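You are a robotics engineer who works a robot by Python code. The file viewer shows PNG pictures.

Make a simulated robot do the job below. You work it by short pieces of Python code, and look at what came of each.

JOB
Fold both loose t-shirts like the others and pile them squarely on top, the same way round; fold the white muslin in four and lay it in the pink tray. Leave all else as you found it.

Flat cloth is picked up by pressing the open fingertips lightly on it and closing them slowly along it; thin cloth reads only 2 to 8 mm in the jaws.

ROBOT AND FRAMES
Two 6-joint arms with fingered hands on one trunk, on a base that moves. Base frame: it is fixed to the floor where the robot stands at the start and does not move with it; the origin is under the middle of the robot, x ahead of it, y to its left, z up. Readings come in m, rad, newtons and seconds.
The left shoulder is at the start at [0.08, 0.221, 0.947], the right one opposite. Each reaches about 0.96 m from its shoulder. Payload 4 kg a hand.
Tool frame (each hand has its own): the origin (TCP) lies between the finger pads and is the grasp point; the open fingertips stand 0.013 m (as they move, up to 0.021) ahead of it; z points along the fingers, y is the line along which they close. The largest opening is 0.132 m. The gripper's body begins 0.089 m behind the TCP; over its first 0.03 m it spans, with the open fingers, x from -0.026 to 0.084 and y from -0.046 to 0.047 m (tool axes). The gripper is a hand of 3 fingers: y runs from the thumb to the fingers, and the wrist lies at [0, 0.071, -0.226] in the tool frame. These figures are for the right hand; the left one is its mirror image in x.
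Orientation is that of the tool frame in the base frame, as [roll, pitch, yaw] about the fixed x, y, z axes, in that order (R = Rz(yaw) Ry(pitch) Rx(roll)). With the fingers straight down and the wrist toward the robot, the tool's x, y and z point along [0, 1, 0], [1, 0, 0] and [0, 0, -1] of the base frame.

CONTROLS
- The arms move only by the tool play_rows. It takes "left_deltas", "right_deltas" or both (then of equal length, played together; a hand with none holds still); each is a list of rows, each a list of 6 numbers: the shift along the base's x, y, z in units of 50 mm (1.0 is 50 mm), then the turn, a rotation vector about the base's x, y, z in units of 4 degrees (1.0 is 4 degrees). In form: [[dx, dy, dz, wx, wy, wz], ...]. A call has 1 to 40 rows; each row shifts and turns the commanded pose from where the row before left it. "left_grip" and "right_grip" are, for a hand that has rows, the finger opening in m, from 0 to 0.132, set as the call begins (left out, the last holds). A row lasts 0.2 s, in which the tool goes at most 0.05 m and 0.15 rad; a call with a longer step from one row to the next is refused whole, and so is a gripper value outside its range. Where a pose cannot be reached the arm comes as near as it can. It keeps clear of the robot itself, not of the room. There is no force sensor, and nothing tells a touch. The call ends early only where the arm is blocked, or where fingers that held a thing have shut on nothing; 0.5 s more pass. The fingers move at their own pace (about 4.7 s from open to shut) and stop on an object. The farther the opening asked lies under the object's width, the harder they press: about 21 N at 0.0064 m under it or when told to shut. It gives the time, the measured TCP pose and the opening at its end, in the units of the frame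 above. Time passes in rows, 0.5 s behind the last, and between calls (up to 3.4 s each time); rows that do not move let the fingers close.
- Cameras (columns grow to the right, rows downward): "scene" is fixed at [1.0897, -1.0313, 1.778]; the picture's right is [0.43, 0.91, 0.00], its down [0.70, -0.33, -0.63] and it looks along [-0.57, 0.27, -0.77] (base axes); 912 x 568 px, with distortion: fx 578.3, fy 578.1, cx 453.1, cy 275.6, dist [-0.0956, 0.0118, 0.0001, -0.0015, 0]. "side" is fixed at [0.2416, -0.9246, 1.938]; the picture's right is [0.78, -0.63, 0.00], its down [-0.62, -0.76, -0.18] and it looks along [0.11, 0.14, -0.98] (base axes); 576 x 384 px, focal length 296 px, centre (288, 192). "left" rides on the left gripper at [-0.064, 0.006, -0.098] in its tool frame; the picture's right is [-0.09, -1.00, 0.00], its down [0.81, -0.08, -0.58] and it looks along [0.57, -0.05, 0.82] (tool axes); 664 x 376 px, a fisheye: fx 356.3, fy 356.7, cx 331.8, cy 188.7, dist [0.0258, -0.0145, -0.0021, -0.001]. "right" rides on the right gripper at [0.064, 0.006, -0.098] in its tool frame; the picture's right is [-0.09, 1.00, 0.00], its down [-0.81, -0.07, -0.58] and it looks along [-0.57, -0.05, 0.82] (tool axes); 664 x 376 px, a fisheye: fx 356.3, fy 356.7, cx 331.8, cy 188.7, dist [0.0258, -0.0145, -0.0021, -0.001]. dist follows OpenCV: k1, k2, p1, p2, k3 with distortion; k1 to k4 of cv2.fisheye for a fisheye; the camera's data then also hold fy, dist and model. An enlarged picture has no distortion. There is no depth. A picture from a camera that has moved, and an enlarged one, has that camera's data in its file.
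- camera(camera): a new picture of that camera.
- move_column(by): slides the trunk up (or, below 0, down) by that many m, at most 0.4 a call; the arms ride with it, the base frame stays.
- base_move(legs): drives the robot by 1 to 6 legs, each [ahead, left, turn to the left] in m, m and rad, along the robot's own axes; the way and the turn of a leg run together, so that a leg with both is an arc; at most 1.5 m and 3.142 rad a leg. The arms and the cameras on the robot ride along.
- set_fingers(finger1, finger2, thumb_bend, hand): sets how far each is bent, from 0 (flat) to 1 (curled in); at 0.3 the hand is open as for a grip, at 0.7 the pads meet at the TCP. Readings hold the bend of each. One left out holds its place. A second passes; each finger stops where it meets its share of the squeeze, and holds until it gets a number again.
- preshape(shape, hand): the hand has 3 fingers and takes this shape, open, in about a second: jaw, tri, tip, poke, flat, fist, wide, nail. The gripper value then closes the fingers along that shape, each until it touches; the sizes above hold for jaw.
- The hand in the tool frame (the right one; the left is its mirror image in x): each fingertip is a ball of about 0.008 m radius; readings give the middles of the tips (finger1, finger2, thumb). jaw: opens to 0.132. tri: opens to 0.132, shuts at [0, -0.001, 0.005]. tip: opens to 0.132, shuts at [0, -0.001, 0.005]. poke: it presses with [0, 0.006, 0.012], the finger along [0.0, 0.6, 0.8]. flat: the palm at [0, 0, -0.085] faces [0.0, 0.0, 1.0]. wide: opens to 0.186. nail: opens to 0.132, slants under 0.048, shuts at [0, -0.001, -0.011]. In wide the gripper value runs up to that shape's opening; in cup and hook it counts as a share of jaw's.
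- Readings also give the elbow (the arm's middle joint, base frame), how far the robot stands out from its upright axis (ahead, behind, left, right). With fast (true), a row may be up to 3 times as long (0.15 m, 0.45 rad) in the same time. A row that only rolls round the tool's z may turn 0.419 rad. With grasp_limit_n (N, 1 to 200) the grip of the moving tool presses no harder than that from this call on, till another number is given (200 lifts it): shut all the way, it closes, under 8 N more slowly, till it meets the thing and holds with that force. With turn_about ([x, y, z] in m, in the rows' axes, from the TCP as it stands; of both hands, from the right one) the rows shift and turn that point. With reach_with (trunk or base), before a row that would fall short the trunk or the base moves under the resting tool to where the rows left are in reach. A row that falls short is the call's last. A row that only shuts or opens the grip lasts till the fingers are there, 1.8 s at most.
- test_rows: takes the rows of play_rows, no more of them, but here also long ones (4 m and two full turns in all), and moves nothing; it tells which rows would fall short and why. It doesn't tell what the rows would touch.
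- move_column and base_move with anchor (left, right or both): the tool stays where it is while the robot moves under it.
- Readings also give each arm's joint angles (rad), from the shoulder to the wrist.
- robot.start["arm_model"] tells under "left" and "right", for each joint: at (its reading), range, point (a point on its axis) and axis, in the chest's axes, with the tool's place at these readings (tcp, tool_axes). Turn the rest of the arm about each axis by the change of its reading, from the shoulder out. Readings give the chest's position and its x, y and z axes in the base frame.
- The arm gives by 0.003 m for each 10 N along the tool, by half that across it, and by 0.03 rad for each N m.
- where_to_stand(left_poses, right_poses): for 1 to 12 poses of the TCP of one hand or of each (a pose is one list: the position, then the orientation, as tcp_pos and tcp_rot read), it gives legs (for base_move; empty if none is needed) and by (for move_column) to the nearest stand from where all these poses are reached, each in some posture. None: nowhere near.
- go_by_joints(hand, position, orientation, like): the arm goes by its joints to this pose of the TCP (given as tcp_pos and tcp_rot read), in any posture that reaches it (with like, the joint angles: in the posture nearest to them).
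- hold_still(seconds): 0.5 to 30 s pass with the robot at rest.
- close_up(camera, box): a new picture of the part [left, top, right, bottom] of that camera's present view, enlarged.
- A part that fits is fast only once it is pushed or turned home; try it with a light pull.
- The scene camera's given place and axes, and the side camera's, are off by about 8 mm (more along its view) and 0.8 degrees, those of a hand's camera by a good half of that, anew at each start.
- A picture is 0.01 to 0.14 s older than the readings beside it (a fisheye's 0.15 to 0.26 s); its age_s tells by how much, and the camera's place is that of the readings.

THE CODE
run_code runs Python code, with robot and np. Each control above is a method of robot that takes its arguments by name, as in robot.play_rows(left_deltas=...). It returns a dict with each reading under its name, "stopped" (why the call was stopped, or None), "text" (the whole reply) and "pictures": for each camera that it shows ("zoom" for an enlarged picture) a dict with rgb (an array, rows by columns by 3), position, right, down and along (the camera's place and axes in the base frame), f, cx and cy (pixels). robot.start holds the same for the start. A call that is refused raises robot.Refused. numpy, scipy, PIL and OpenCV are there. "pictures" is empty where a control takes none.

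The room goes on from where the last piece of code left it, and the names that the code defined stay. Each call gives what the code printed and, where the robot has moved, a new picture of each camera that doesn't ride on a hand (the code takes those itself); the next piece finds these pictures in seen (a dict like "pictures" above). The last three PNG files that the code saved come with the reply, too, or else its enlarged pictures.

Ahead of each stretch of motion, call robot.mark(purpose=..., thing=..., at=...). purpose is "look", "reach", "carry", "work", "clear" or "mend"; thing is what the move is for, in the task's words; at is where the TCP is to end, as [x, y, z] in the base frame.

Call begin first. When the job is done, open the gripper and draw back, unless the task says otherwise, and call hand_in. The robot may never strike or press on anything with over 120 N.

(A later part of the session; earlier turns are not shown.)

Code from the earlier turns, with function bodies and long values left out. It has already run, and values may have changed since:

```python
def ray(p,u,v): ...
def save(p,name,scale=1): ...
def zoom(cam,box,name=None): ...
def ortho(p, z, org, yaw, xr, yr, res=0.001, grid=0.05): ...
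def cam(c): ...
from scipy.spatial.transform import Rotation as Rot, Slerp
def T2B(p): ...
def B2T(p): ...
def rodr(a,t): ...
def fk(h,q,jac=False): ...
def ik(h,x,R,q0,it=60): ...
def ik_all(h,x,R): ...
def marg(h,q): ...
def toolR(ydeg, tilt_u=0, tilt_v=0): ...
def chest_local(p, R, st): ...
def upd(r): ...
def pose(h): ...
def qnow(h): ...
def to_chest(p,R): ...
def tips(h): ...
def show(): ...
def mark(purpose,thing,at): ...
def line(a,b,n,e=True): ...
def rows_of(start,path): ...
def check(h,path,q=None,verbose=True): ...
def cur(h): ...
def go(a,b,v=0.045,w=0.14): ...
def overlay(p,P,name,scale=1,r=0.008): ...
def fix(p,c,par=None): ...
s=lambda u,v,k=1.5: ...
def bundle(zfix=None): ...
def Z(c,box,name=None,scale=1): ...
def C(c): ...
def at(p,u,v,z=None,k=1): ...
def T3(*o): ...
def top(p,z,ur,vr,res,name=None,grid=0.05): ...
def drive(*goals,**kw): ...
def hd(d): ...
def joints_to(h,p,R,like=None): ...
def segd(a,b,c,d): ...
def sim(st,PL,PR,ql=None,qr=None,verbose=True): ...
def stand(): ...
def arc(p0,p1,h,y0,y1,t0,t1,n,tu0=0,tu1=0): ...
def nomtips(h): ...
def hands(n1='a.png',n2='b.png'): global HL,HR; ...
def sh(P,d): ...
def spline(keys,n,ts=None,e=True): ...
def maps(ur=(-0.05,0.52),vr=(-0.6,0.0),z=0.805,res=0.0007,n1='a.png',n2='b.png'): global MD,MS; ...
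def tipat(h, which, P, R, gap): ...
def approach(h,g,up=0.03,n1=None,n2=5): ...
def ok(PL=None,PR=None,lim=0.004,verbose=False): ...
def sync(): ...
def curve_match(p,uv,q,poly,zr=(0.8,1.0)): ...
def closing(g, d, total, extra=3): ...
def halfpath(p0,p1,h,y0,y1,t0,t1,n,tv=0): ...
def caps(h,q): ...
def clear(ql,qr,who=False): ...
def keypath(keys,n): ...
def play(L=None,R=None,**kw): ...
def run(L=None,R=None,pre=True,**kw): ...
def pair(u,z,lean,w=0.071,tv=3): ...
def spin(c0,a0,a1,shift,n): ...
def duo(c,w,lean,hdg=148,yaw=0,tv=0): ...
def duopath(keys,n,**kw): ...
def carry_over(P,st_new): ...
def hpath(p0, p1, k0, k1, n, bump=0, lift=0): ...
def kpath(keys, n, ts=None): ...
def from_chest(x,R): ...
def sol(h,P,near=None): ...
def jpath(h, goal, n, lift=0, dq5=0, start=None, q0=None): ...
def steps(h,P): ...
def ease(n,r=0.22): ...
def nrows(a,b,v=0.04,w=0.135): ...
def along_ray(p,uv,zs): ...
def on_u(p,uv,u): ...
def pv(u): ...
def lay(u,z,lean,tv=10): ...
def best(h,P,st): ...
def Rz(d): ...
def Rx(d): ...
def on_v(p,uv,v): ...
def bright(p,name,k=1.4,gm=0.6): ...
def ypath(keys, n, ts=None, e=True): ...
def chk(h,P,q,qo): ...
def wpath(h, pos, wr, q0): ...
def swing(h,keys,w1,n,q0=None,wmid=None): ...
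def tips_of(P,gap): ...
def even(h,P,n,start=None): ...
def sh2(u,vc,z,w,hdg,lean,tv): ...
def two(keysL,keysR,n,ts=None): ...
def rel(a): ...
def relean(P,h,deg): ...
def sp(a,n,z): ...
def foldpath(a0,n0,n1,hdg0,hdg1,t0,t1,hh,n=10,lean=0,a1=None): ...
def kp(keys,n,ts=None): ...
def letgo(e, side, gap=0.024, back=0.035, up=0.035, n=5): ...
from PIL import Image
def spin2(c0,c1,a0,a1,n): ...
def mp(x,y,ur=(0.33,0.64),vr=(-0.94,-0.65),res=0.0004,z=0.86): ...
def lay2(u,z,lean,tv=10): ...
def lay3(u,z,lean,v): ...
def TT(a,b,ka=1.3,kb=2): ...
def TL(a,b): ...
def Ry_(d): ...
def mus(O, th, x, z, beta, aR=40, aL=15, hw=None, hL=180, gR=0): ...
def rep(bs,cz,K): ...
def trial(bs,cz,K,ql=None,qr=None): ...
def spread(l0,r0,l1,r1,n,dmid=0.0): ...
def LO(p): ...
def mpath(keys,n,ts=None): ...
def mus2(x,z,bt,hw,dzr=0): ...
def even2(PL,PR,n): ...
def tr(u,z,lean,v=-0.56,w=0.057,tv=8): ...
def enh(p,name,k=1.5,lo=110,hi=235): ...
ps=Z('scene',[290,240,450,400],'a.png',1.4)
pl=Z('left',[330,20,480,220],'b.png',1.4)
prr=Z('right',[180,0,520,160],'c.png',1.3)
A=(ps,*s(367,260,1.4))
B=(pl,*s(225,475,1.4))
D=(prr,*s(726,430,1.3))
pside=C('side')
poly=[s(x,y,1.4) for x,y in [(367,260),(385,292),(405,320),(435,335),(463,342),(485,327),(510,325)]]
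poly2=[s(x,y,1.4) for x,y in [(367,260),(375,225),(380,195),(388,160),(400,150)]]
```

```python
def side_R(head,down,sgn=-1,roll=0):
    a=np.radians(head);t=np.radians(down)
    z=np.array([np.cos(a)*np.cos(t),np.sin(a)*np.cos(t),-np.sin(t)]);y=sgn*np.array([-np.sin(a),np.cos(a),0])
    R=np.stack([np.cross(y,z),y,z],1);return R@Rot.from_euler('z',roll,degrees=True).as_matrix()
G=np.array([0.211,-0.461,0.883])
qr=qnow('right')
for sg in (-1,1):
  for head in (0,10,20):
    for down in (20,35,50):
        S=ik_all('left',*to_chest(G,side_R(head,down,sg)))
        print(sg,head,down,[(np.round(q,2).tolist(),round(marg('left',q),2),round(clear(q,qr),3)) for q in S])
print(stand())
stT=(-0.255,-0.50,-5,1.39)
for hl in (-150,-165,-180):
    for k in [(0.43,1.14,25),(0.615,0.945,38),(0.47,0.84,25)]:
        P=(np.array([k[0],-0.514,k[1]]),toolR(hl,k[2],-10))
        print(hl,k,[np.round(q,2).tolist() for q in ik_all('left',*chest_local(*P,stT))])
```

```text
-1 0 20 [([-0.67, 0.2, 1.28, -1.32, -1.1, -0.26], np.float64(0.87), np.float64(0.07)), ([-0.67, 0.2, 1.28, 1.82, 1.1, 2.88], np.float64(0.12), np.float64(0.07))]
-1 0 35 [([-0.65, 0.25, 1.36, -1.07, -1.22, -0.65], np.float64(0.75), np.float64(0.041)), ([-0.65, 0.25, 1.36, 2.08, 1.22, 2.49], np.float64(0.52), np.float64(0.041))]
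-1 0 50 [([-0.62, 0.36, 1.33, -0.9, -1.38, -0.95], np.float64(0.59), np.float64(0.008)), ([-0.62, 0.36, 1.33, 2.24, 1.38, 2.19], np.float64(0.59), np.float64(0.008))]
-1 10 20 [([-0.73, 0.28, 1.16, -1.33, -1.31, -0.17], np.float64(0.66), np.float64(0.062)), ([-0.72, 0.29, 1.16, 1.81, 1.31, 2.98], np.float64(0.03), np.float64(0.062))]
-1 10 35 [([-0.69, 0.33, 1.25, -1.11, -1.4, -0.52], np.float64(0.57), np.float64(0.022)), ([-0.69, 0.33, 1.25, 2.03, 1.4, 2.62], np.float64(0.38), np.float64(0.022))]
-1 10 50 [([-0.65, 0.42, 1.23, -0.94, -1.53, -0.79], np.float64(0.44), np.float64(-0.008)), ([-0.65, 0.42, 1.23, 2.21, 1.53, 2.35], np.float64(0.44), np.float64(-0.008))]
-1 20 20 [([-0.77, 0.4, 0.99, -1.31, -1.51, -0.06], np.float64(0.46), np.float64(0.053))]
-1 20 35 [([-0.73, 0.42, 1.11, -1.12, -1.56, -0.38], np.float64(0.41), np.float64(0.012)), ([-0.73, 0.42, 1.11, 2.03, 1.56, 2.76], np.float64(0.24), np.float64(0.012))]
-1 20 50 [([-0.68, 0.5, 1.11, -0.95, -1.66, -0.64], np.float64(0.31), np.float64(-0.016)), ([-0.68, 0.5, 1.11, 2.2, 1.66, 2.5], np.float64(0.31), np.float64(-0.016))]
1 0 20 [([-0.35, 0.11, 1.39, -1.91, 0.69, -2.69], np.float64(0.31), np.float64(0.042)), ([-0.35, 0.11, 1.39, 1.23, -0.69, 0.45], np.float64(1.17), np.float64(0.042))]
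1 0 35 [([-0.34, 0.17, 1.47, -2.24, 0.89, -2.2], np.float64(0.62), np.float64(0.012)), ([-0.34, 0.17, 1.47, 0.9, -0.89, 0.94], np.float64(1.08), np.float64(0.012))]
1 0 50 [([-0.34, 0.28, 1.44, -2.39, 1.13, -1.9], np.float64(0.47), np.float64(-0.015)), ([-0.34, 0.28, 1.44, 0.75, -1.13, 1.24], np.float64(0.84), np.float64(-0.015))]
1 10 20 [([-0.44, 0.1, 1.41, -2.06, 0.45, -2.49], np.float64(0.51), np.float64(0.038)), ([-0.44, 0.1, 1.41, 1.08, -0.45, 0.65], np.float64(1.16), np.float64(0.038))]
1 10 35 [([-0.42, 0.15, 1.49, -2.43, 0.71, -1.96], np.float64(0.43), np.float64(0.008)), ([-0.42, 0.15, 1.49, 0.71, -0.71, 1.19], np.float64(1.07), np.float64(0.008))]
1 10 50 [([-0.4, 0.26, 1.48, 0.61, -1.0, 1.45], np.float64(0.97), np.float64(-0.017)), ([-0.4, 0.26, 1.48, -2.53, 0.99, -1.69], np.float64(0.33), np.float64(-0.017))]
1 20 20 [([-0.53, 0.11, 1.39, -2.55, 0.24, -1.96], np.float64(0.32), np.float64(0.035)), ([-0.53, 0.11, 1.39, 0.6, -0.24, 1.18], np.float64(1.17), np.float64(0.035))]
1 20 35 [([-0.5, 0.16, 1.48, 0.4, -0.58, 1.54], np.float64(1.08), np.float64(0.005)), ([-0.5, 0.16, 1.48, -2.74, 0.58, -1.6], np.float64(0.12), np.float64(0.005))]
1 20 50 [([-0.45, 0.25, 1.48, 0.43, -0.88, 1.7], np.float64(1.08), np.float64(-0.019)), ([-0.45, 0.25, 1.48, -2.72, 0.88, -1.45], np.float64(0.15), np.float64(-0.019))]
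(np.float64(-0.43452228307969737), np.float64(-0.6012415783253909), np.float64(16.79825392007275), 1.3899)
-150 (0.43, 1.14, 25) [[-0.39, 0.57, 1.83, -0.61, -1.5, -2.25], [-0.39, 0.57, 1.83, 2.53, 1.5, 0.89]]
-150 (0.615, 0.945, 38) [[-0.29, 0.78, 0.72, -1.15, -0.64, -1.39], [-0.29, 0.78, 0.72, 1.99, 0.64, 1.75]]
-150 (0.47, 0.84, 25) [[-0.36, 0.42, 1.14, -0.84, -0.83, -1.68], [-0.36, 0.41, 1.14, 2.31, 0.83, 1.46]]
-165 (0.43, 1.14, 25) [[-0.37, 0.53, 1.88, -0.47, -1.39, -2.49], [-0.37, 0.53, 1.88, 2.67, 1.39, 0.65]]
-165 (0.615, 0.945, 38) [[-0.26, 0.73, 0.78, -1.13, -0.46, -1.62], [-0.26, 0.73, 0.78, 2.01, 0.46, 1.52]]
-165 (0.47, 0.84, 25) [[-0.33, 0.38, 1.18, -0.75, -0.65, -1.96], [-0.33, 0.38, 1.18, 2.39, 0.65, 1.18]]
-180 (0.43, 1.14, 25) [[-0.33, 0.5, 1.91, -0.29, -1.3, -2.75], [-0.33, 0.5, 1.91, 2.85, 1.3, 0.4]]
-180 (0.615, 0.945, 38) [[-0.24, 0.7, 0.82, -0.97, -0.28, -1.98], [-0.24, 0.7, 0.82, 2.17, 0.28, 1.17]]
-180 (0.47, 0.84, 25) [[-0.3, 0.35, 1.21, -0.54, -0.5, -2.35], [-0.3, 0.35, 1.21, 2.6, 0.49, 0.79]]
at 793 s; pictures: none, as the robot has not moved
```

```python
from scipy.optimize import least_squares
def wpath(h,q1,keys,n):
    # wrist joints straight in joint space, the TCP along given points
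    q0=ik(h,*to_chest(*cur(h)),qnow(h))[0];pts=spline([(k,np.eye(3)) for k in keys],n);P=[];Q=[];q=q0.copy()
    for t,(p,_) in zip(ease(n),pts):
        w=q0[3:]+(q1[3:]-q0[3:])*t
        r=least_squares(lambda a:from_chest(*fk(h,np.r_[a,w])[:2])[0]-p,q[:3]);q=np.r_[r.x,w]
        P.append((np.array(p),from_chest(*fk(h,q)[:2])[1]));Q.append(q)
    return P,np.array(Q)
RG=side_R(8,28,-1)
PRE=(G-0.058*RG[:,2],RG)
S=ik_all('left',*to_chest(*PRE));print([np.round(q,2) for q in S])
q1=[q for q in S if q[4]>0][0]
P,Q=wpath('left',q1,[cur('left')[0],(0.125,-0.385,0.925),PRE[0]],24);P[-1]=PRE
print(np.round(Q[::2],2)); print([round(clear(q,qr),3) for q in Q[::2]]); print(steps('left',P))
print(robot.test_rows(left_deltas=rows_of(cur('left'),P))['text'][:600])
```

```text
[array([-0.76,  0.15,  1.5 , -1.18, -1.41, -0.48]), array([-0.76,  0.15,  1.5 ,  1.96,  1.41,  2.66])]
[[ 0.22  0.28  1.42  1.19 -1.15  2.74]
 [ 0.21  0.2   1.5   1.22 -1.03  2.74]
 [ 0.17  0.07  1.6   1.29 -0.81  2.73]
 [ 0.09 -0.04  1.66  1.37 -0.54  2.72]
 [-0.02 -0.12  1.7   1.45 -0.28  2.71]
 [-0.15 -0.16  1.72  1.53 -0.01  2.7 ]
 [-0.29 -0.17  1.72  1.61  0.25  2.7 ]
 [-0.43 -0.15  1.71  1.69  0.52  2.69]
 [-0.56 -0.1   1.68  1.77  0.78  2.68]
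 [-0.66 -0.02  1.63  1.85  1.05  2.67]
 [-0.73  0.07  1.56  1.91  1.27  2.66]
 [-0.76  0.14  1.51  1.95  1.39  2.66]]
[np.float64(0.147), np.float64(0.141), np.float64(0.131), np.float64(0.119), np.float64(0.109), np.float64(0.1), np.float64(0.091), np.float64(0.083), np.float64(0.077), np.float64(0.072), np.float64(0.047), np.float64(0.023)]
(np.float64(0.01), np.float64(0.101))
every row is in reach
left fingertips at the last pose, as now bent (base frame): [[0.318, -1.006, 0.896], [0.329, -1.006, 0.918], [0.326, -0.952, 0.908]]
at 793 s; pictures: scene, side
```

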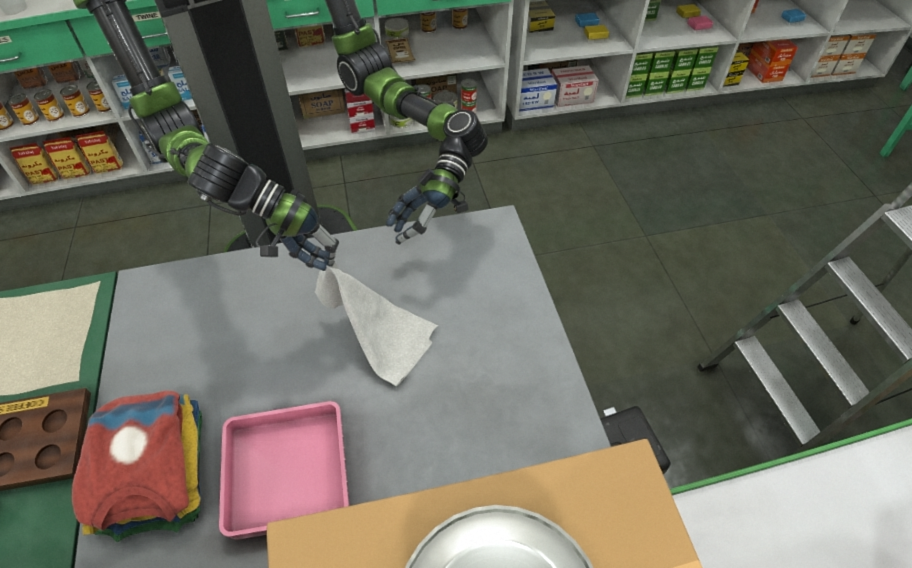

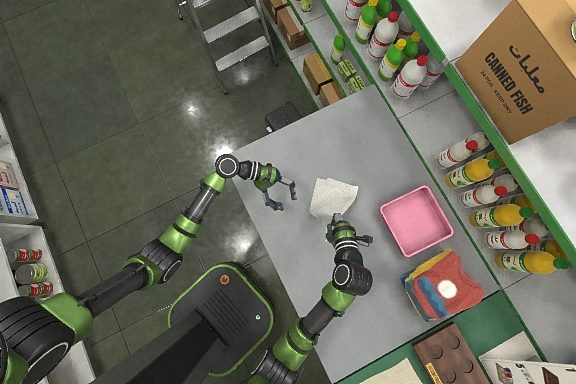

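```python
RG=side_R(2,22,-1,0)
for roll in (0,-8,8):
    R_=side_R(2,22,-1,roll)
    for d in (0.058,0):
        S=[q for q in ik_all('left',*to_chest(G-d*R_[:,2],R_)) if q[4]>0];print(roll,d,[(np.round(q,2),round(clear(q,qr),3)) for q in S])
def duo2(c,w,lean,hl=-165,hr=-155,yaw=0,tv=10):
    Q=Rz(yaw);c=np.array(c,float)
    return (c+Q@[0,w,0],Q@toolR(hl,lean,-tv)),(c-Q@[0,w,0],Q@toolR(hr,lean,tv))
for z in (1.0,1.14):
  for lean in (25,35):
    a,b=duo2((0.22,-0.42,z),0.05,lean,yaw=17)
    ql_=[q for q in ik_all('left',*to_chest(*a)) if q[4]>0];qr_=sol('right',b)
    print(z,lean,[np.round(q,2) for q in ql_],np.round(qr_,2),[round(clear(q,qr_),3) for q in ql_])
for k in [(0.43,1.14,25),(0.615,0.945,38),(0.47,0.84,25)]:
    a,b=duo2((k[0],-0.564,k[1]),0.05,k[2])
    ql_=[q for q in ik_all('left',*chest_local(*a,stT)) if q[4]>0];qr_=[q for q in ik_all('right',*chest_local(*b,stT)) if q[4]<0]
    print(k,[np.round(q,2) for q in ql_],[np.round(q,2) for q in qr_],[round(clear(q,r),3) for q in ql_ for r in qr_])
```

```text
0 0.058 [(array([-0.73,  0.07,  1.52,  1.89,  1.23,  2.75]), np.float64(0.057))]
0 0 [(array([-0.68,  0.22,  1.28,  1.85,  1.15,  2.84]), np.float64(0.07))]
-8 0.058 [(array([-0.73,  0.08,  1.54,  1.99,  1.27,  2.81]), np.float64(0.051))]
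-8 0 [(array([-0.67,  0.22,  1.3 ,  1.96,  1.18,  2.89]), np.float64(0.065))]
8 0.058 [(array([-0.73,  0.06,  1.51,  1.79,  1.19,  2.7 ]), np.float64(0.064))]
8 0 [(array([-0.68,  0.21,  1.26,  1.75,  1.12,  2.8 ]), np.float64(0.07))]
1.0 25 [array([-0.36,  0.31,  1.76,  2.69,  1.05,  0.75])] [-0.2   0.27  1.8   0.25 -0.93  2.87] [np.float64(0.047)]
1.0 35 [array([-0.39,  0.22,  1.8 ,  2.54,  0.87,  0.89])] [-0.22  0.17  1.84  0.25 -0.7   2.81] [np.float64(0.045)]
1.14 25 [array([-0.37,  0.51,  1.92,  2.75,  1.38,  0.59])] [-0.2   0.47  1.97  0.21 -1.28  2.97] [np.float64(0.047)]
1.14 35 [array([-0.39,  0.41,  1.99,  2.65,  1.19,  0.66])] [-0.22  0.36  2.04  0.18 -1.08  2.92] [np.float64(0.046)]
(0.43, 1.14, 25) [array([-0.37,  0.53,  1.88,  2.67,  1.39,  0.65])] [array([-0.19,  0.51,  1.88,  0.31, -1.26,  2.89])] [np.float64(0.047)]
(0.615, 0.945, 38) [array([-0.26,  0.73,  0.78,  2.01,  0.46,  1.52])] [array([-0.17,  0.78,  0.67,  1.29, -0.3 ,  1.7 ])] [np.float64(0.045)]
(0.47, 0.84, 25) [array([-0.33,  0.38,  1.18,  2.39,  0.65,  1.18])] [array([-0.18,  0.39,  1.15,  0.68, -0.49,  2.36])] [np.float64(0.047)]
at 793 s; pictures: none, as the robot has not moved
```

```python
RG=side_R(4,22,-1,5)
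PRE=(G-0.055*RG[:,2],RG)
q1=[q for q in ik_all('left',*to_chest(*PRE)) if q[4]>0][0]
P,Q=wpath('left',q1,[cur('left')[0],(0.128,-0.385,0.922),PRE[0]],20);P[-1]=PRE
print(np.round(q1,2),min(clear(q,qr) for q in Q),steps('left',P))
t=robot.test_rows(left_deltas=rows_of(cur('left'),P))['text'];assert t.startswith('every row'),t
mark('reach','white muslin',G)
r=play(L=P)
pl=Z('left',[200,20,460,280],'a.png',1.4)
ps=Z('scene',[260,220,420,380],'b.png',1.3)
```

```text
[-0.75  0.09  1.48  1.82  1.25  2.74] 0.05461146060553114 (np.float64(0.012), np.float64(0.113))
t 797.0 stopped None base [-0.435 -0.601] 16.8 chest z 1.3899
  left [ 0.1598 -0.4649  0.9024] y [ 0.04 -1.   -0.08] z [ 0.92  0.07 -0.37] gap 0.036 q [-0.75  0.09  1.48  1.82  1.26  2.74] tipz [0.8868 0.9098 0.9035]
  right [ 0.2246 -0.4353  0.9852] y [-0.45 -0.83 -0.33] z [ 0.08  0.33 -0.94] gap 0.0 q [-0.16  0.42  1.59  0.64 -1.18  2.55] tipz [0.9787 0.9793 0.9834]
at 798 s; pictures: scene, side, a.png, b.png
```

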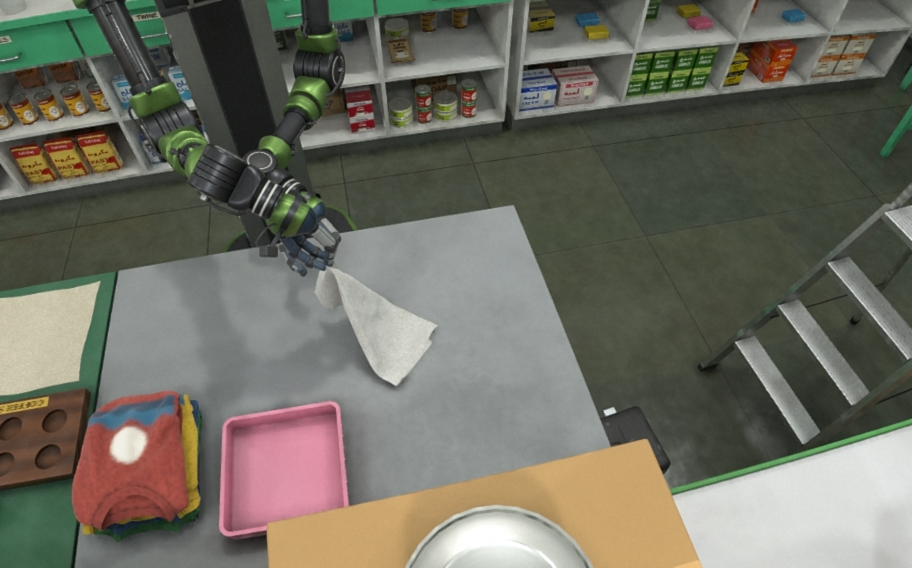

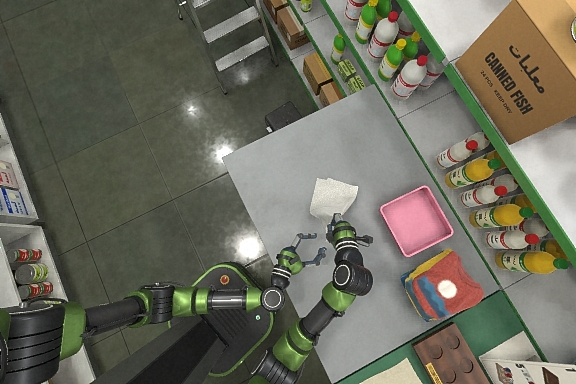

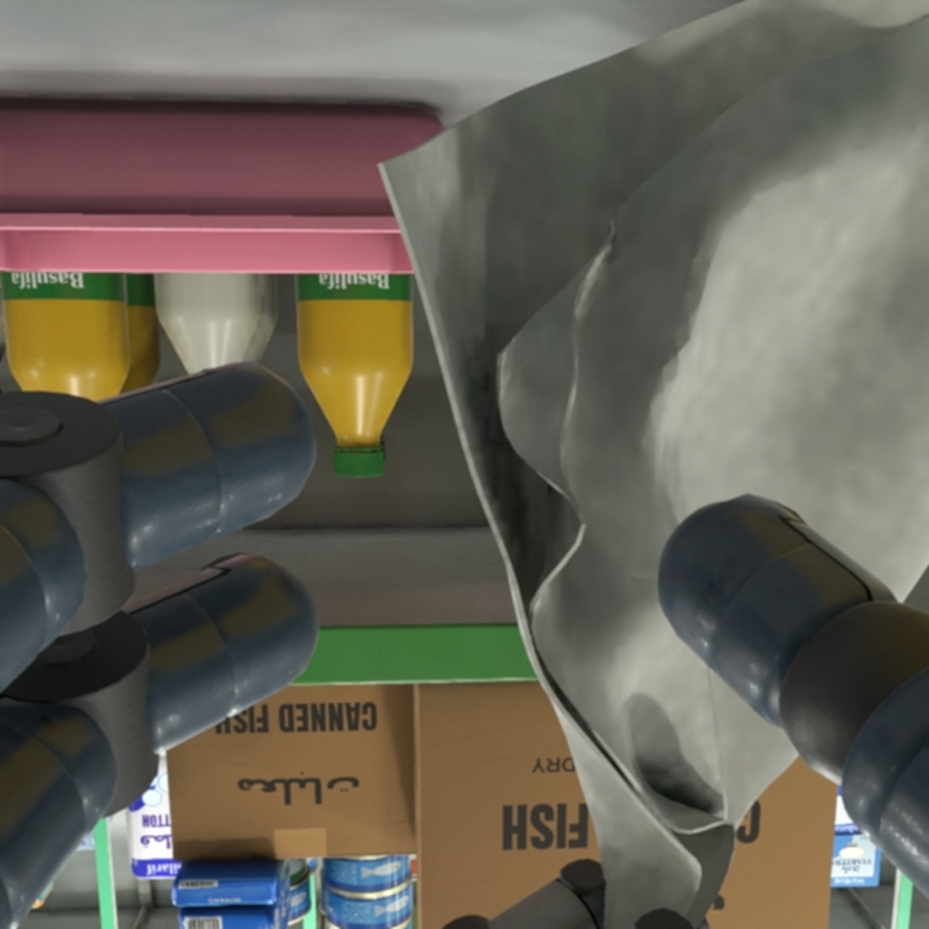

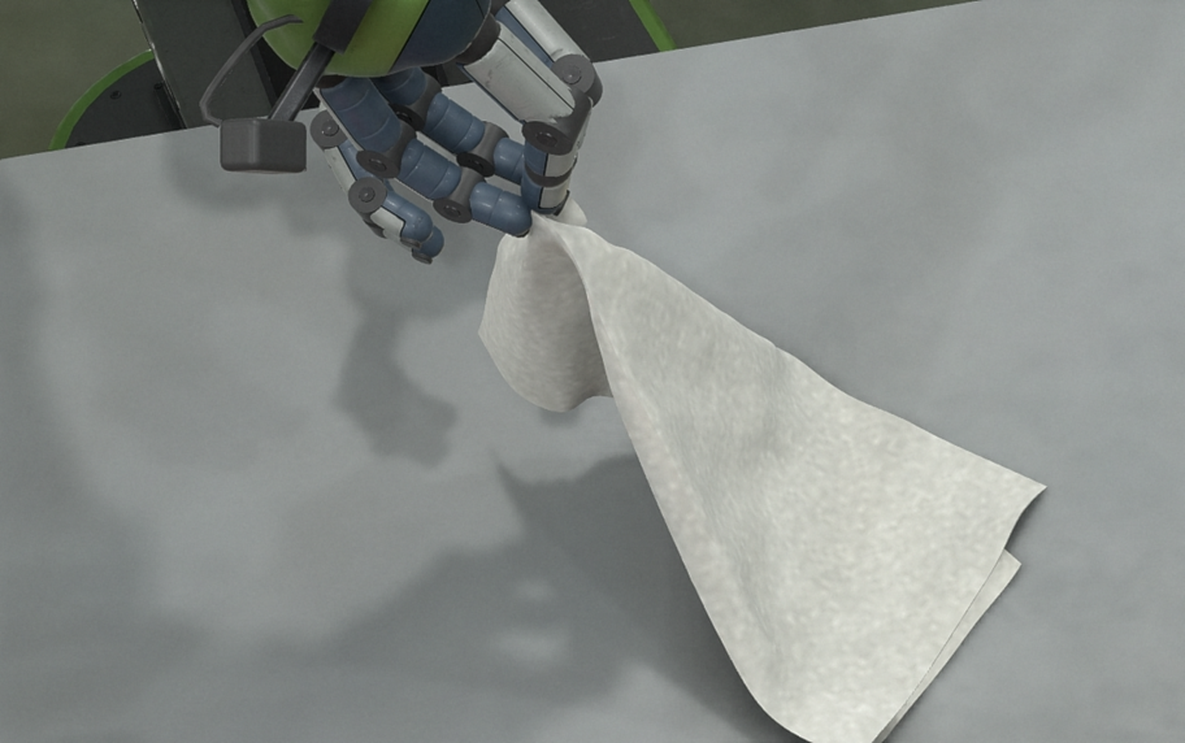

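```python
def rayT(p,u,v):
    o,d=ray(p,u,v);return B2T(o),B2T(o+d)-B2T(o)
def cross2(o1,d1,o2,d2):
    t=np.linalg.lstsq(np.stack([d1,-d2],1),o2-o1,rcond=None)[0];a=o1+d1*t[0];b=o2+d2*t[1];return np.round(a,4),np.round(b,4)
o2=np.array([0.2134,-0.4928,0.87]);d2=np.array([0.1988,-0.4476,0.88])-o2
for uv in [(500,355),(505,430),(612,235)]:
    print(uv,cross2(*rayT(pl,*s(*uv,1.4)),o2,d2))
print('lower',T3((pl,*s(380,163,1.4)),(ps,*s(479,333,1.3))))
for uv in [(500,355),(505,430),(583,527),(535,610),(612,235),(565,470),(660,420)]:
    o,d=rayT(pl,*s(*uv,1.4));print(uv,[np.round(o+d*(u-o[0])/d[0],4) for u in (0.2,0.215)])
p0=C('left');im=Image.fromarray(p0['rgb']).rotate(180).resize((1328,752),Image.LANCZOS);im.save('a.png')
pl2=Z('left',[310,60,420,240]);Image.fromarray(pl2['rgb']).rotate(180).resize((930,930),Image.LANCZOS).save('b.png')
```

```text
(500, 355) (array([ 0.2026, -0.4595,  0.8791]), array([ 0.2025, -0.4591,  0.8774]))
(505, 430) (array([ 0.2011, -0.4589,  0.8892]), array([ 0.2016, -0.4563,  0.8781]))
(612, 235) (array([ 0.1969, -0.4455,  0.8639]), array([ 0.199 , -0.4483,  0.8798]))
lower (array([ 0.1894, -0.4768,  0.8567]), 0.0015)
(500, 355) [array([ 0.2   , -0.4597,  0.8791]), array([ 0.215 , -0.4584,  0.8791])]
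(505, 430) [array([ 0.2   , -0.459 ,  0.8891]), array([ 0.215 , -0.4576,  0.8901])]
(583, 527) [array([ 0.2   , -0.4479,  0.9026]), array([ 0.215 , -0.4454,  0.9049])]
(535, 610) [array([ 0.2   , -0.4546,  0.9145]), array([ 0.215 , -0.4527,  0.9179])]
(612, 235) [array([ 0.2   , -0.4449,  0.8636]), array([ 0.215 , -0.4421,  0.8621])]
(565, 470) [array([ 0.2   , -0.4506,  0.8946]), array([ 0.215 , -0.4484,  0.8961])]
(660, 420) [array([ 0.2   , -0.4375,  0.8879]), array([ 0.215 , -0.434 ,  0.8887])]
at 802 s; pictures: a.png, b.png
```

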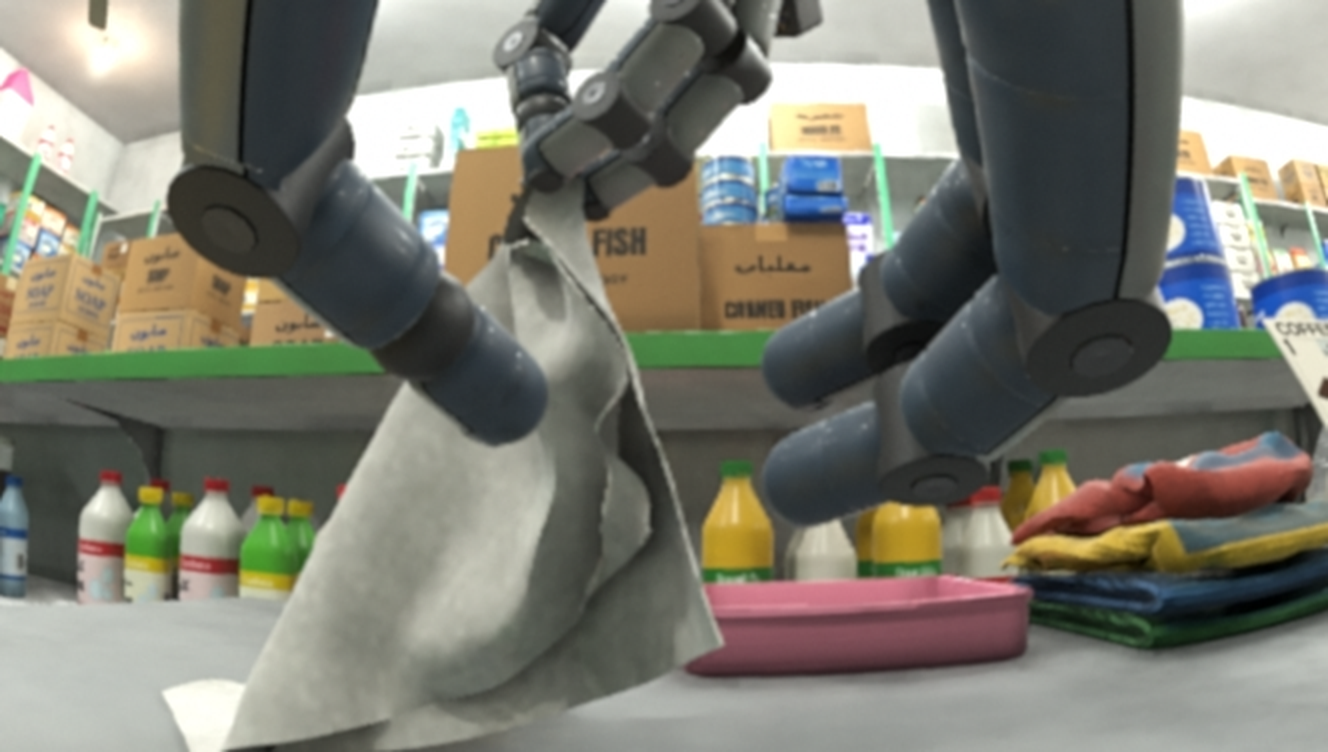

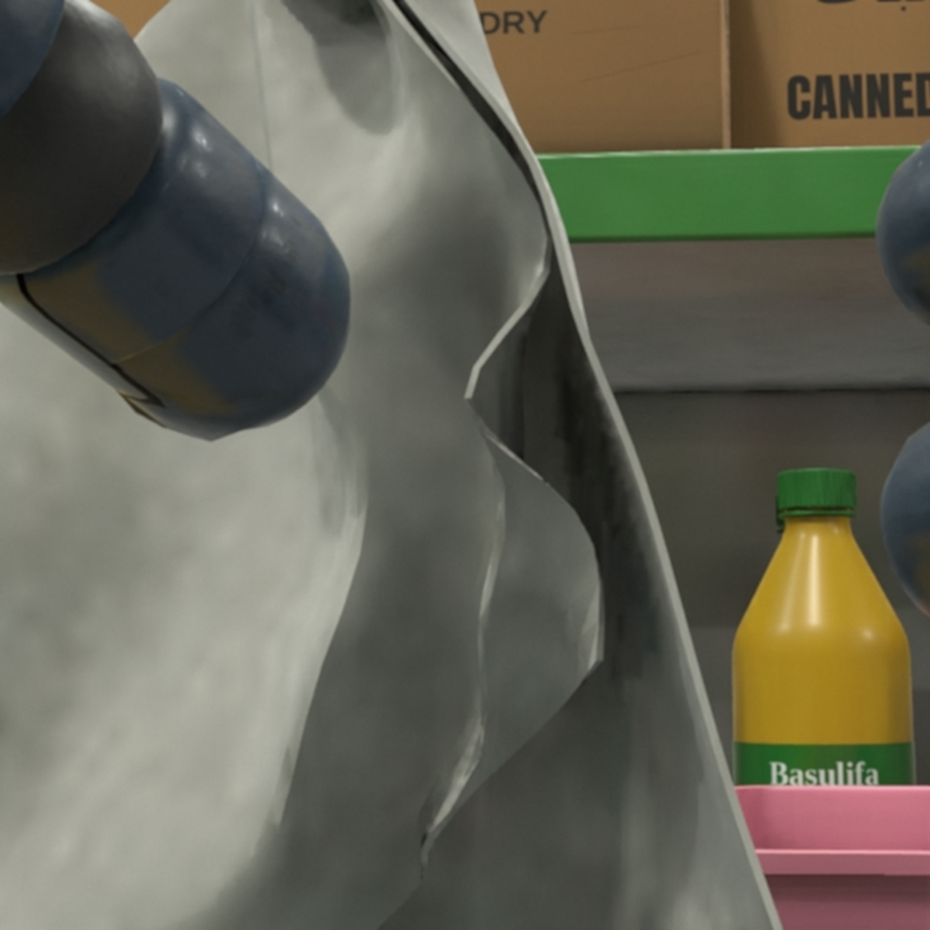

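```python
G2=(np.array([0.2115,-0.458,0.877]),side_R(9,23,-1,6))
P=spline([cur('left'),sh(G2,[-0.025,-0.004,0.008]),G2],7)
mark('reach','white muslin',G2[0])
r=run(L=P,lg=0.044)
pl=Z('left',[200,40,460,300]);Image.fromarray(pl['rgb']).rotate(180).resize((930,930),Image.LANCZOS).save('a.png')
prr=Z('right',[280,0,540,200],'b.png',1.3)
ps=Z('scene',[280,230,380,330],'c.png',1.1)
```

```text
t 803.4 stopped None base [-0.435 -0.601] 16.8 chest z 1.3899
  left [ 0.2109 -0.4585  0.8756] y [ 0.12 -0.99 -0.1 ] z [ 0.91  0.15 -0.39] gap 0.043 q [-0.71  0.27  1.17  1.78  1.28  2.86] tipz [0.8594 0.8817 0.8778]
  right [ 0.2248 -0.4355  0.9852] y [-0.45 -0.83 -0.33] z [ 0.08  0.33 -0.94] gap 0.0 q [-0.16  0.42  1.59  0.64 -1.18  2.56] tipz [0.9787 0.9793 0.9834]
at 804 s; pictures: scene, side, a.png, b.png, c.png
```

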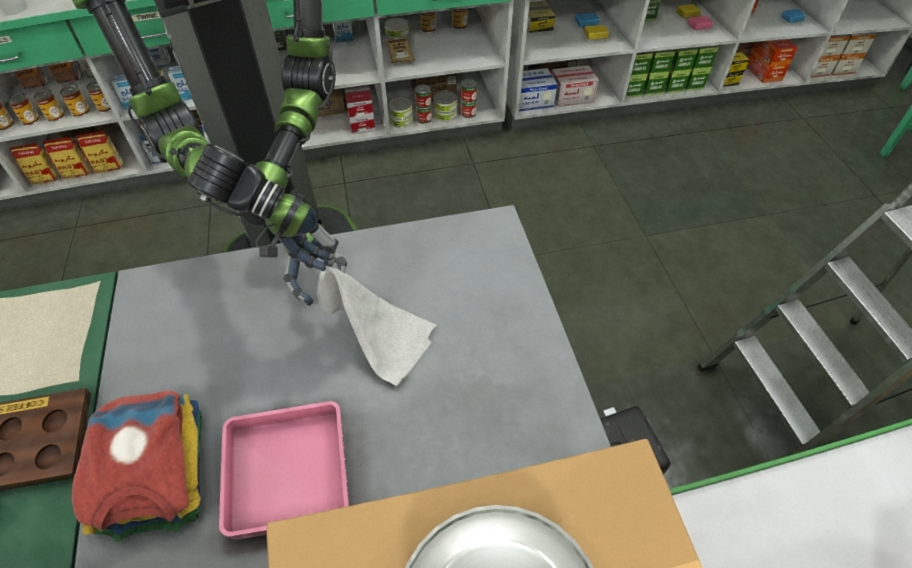

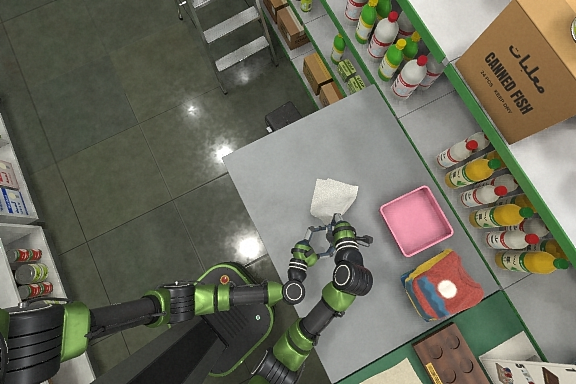

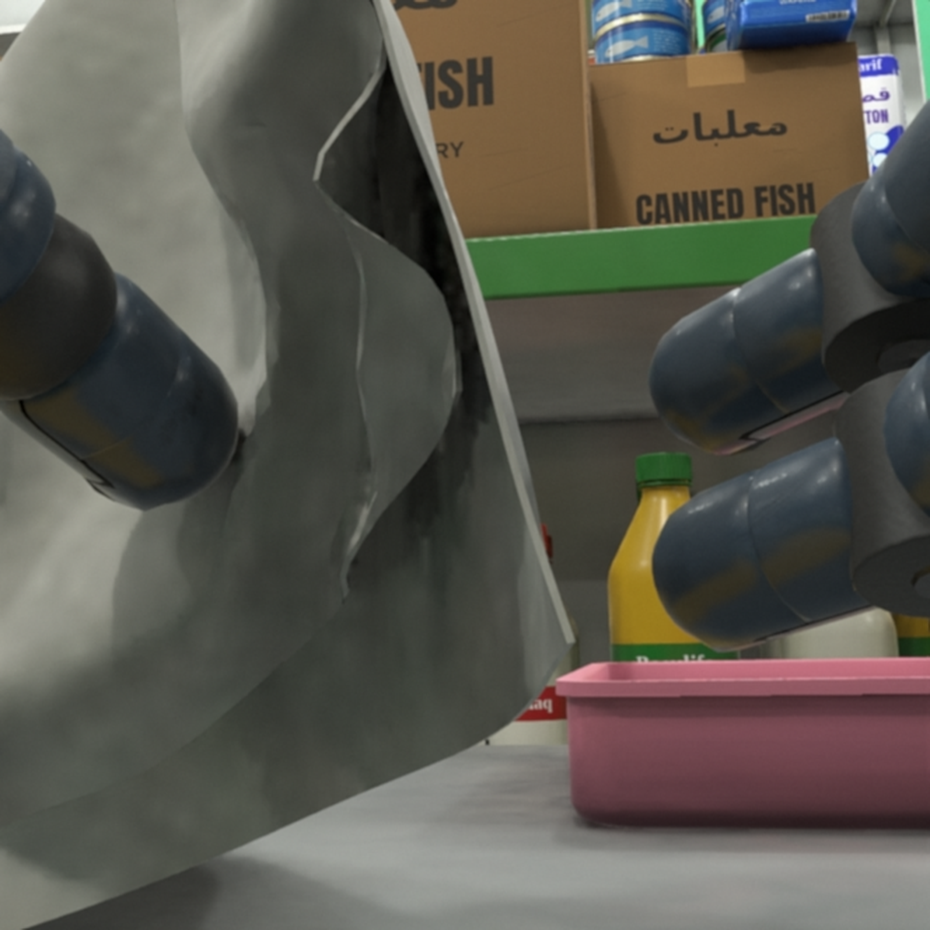

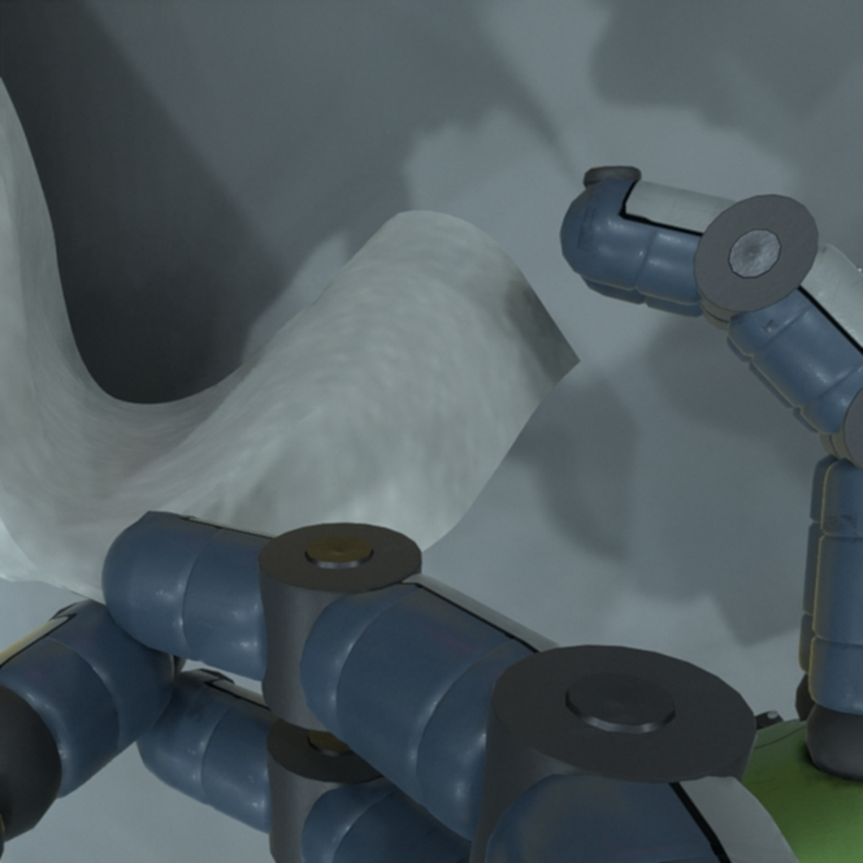

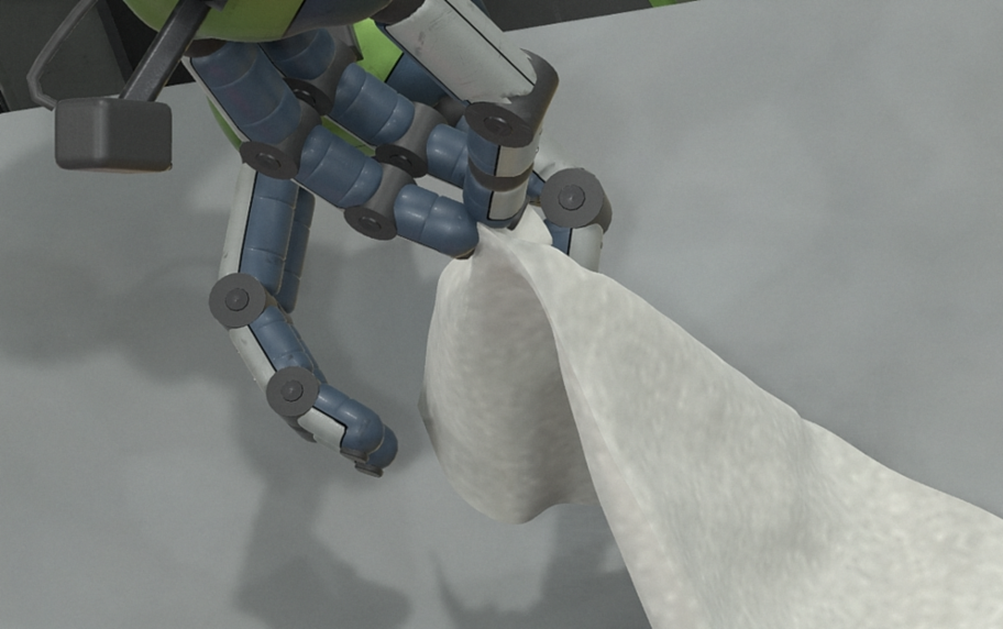

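```python
g=cur('left')
e=sh(g,[0.001,0.006,0])
P=line(g,e,5)+[e]*5
mark('reach','white muslin',e[0])
r=run(L=P,lg=0.0)
pl=Z('left',[200,40,460,300]);Image.fromarray(pl['rgb']).rotate(180).resize((930,930),Image.LANCZOS).save('a.png')
prr=Z('right',[280,0,540,200],'b.png',1.3)
```

```text
t 807.9 stopped None base [-0.435 -0.601] 16.8 chest z 1.3899
  left [ 0.2125 -0.4527  0.8754] y [ 0.12 -0.99 -0.1 ] z [ 0.91  0.15 -0.39] gap 0.0 q [-0.7   0.27  1.18  1.78  1.27  2.86] tipz [0.8626 0.883  0.8743]
  right [ 0.2248 -0.4354  0.9852] y [-0.45 -0.83 -0.33] z [ 0.08  0.33 -0.94] gap 0.0 q [-0.16  0.42  1.59  0.64 -1.18  2.56] tipz [0.9787 0.9793 0.9834]
at 809 s; pictures: scene, side, a.png, b.png
```

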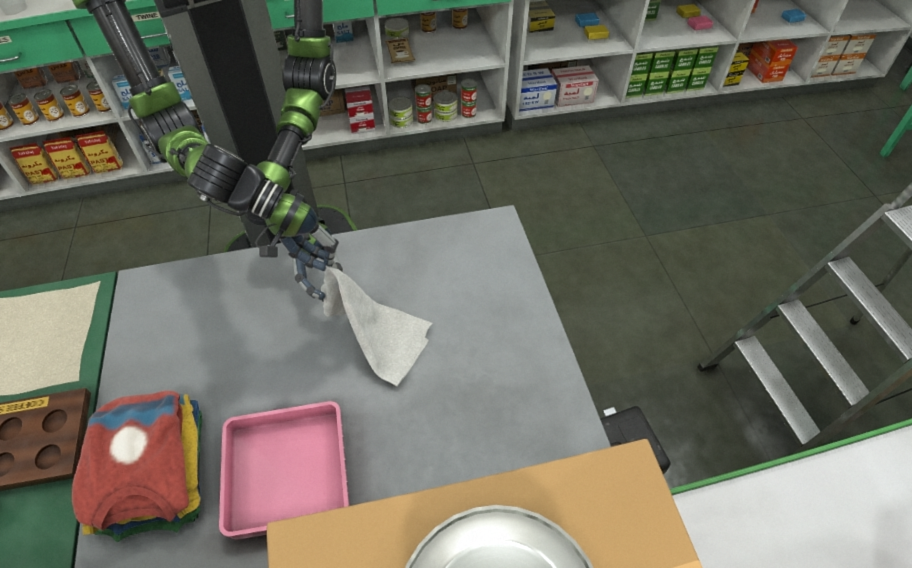

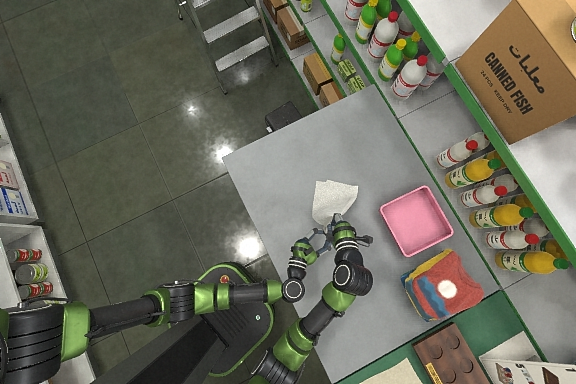

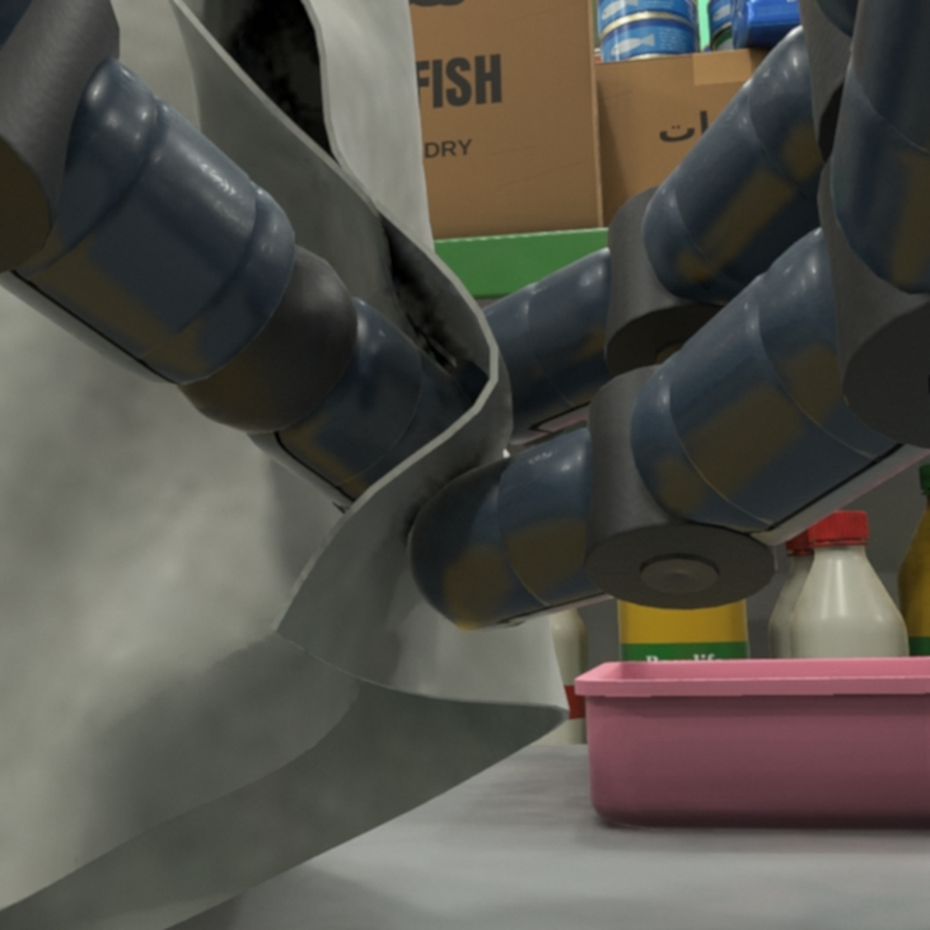

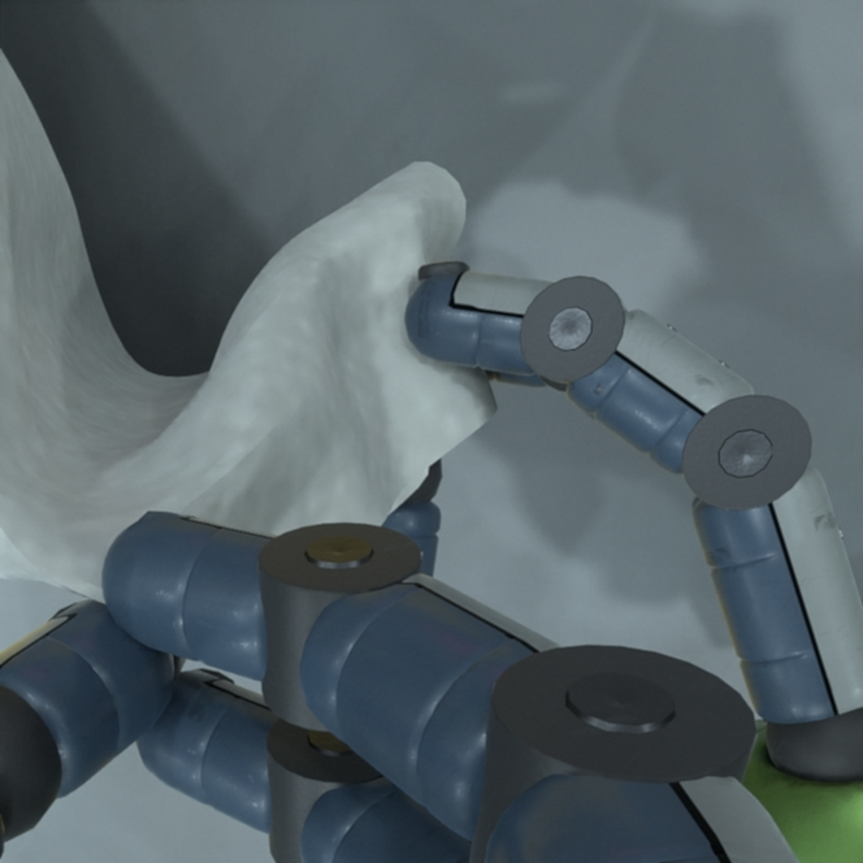

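```python
def spread2(l0,r0,l1,r1,n,bulge=(0,0,0),ro=1.0):
    d0=l0[0]-r0[0];d1=l1[0]-r1[0];n0,n1=np.linalg.norm(d0),np.linalg.norm(d1)
    ax=np.cross(d0,d1);ang=np.arctan2(np.linalg.norm(ax),d0@d1);ax/=np.linalg.norm(ax)
    sl=Slerp([0,1],Rot.from_matrix([l0[1],l1[1]]));sr=Slerp([0,1],Rot.from_matrix([r0[1],r1[1]]))
    m0=(l0[0]+r0[0])/2;m1=(l1[0]+r1[0])/2;PL=[];PR=[]
    for t in ease(n):
        t=min(max(t,0),1);k=min(1,t*ro);k=k*(2-k) if ro>1 else k
        d=Rot.from_rotvec(ax*ang*k).apply(d0/n0)*(n0+(n1-n0)*t);m=m0+(m1-m0)*t+np.array(bulge)*np.sin(np.pi*t)
        PL.append((m+d/2,sl(t).as_matrix()));PR.append((m-d/2,sr(t).as_matrix()))
    return PL,PR
l1,r1=duo2((0.29,-0.39,1.135),0.054,28,hl=-163,hr=-153,yaw=17)
PL,PR=spread2(cur('left'),cur('right'),l1,r1,22,bulge=(-0.02,0,0),ro=1.05)
print(ok(PL,PR,verbose=True),steps('left',PL),steps('right',PR))
o=sim(stand(),PL,PR,qnow('left'),qnow('right'))
for i in range(0,22,3): print(np.round(PL[i][0],3),np.round(PR[i][0],3),np.round(o['left'][i],2))
```

```text
left [-0.69  0.15  1.19  1.79  1.    0.65] [-0.3   0.61  1.81  2.75  1.25  2.84]
right [-0.18  0.42  1.59  0.26 -1.19  2.56] [-0.12  0.59  1.76  0.64 -1.1   2.86]
clear 0.054
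True (np.float64(0.019), np.float64(0.065)) (np.float64(0.013), np.float64(0.023))
  left err 0.000 qmin [-0.69  0.17  1.16  1.78  1.    0.65] qmax [-0.3   0.63  1.78  2.75  1.25  2.84] elbow z 1.03
  right err 0.000 qmin [-0.18  0.43  1.57  0.27 -1.19  2.54] qmax [-0.11  0.59  1.74  0.65 -1.09  2.85] elbow z 1.07
  clear [0.07  0.07  0.071 0.071 0.071 0.07  0.07  0.069 0.064 0.058 0.055]
[ 0.212 -0.45   0.879] [ 0.226 -0.436  0.987] [-0.69  0.28  1.16  1.78  1.25  2.84]
[ 0.208 -0.427  0.901] [ 0.232 -0.448  1.006] [-0.63  0.22  1.34  1.83  1.16  2.61]
[ 0.207 -0.396  0.947] [ 0.24  -0.461  1.028] [-0.53  0.17  1.57  1.97  1.05  2.19]
[ 0.213 -0.375  0.997] [ 0.249 -0.465  1.047] [-0.45  0.2   1.72  2.18  1.    1.75]
[ 0.226 -0.361  1.044] [ 0.261 -0.461  1.067] [-0.39  0.3   1.78  2.4   1.03  1.35]
[ 0.245 -0.35   1.087] [ 0.278 -0.453  1.093] [-0.34  0.43  1.76  2.57  1.09  1.01]
[ 0.265 -0.342  1.122] [ 0.297 -0.445  1.122] [-0.31  0.57  1.69  2.7   1.16  0.75]
[ 0.274 -0.338  1.135] [ 0.306 -0.442  1.135] [-0.3   0.63  1.65  2.75  1.19  0.65]
at 809 s; pictures: none, as the robot has not moved
```

```python
mark('carry','white muslin',l1[0])
r=run(L=PL,R=PR)
ps=Z('scene',[270,160,470,400],'a.png',1.3)
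pl=C('left');save(pl,'b.png',1.5)
prr=C('right');save(prr,'c.png',1.5)
```

```text
t 814.4 stopped None base [-0.435 -0.601] 16.8 chest z 1.3899
  left [ 0.2739 -0.3389  1.1339] y [-0.72 -0.57 -0.4 ] z [ 0.5  -0.02 -0.87] gap 0.0 q [-0.3   0.61  1.7   2.75  1.21  0.65] tipz [1.1244 1.129  1.1317]
  right [ 0.3052 -0.4416  1.1348] y [-0.62 -0.62 -0.49] z [ 0.4   0.29 -0.87] gap 0.0 q [-0.19  0.58  1.72  0.26 -1.11  2.87] tipz [1.1299 1.127  1.1352]
at 816 s; pictures: scene, side, a.png, b.png, c.png
```

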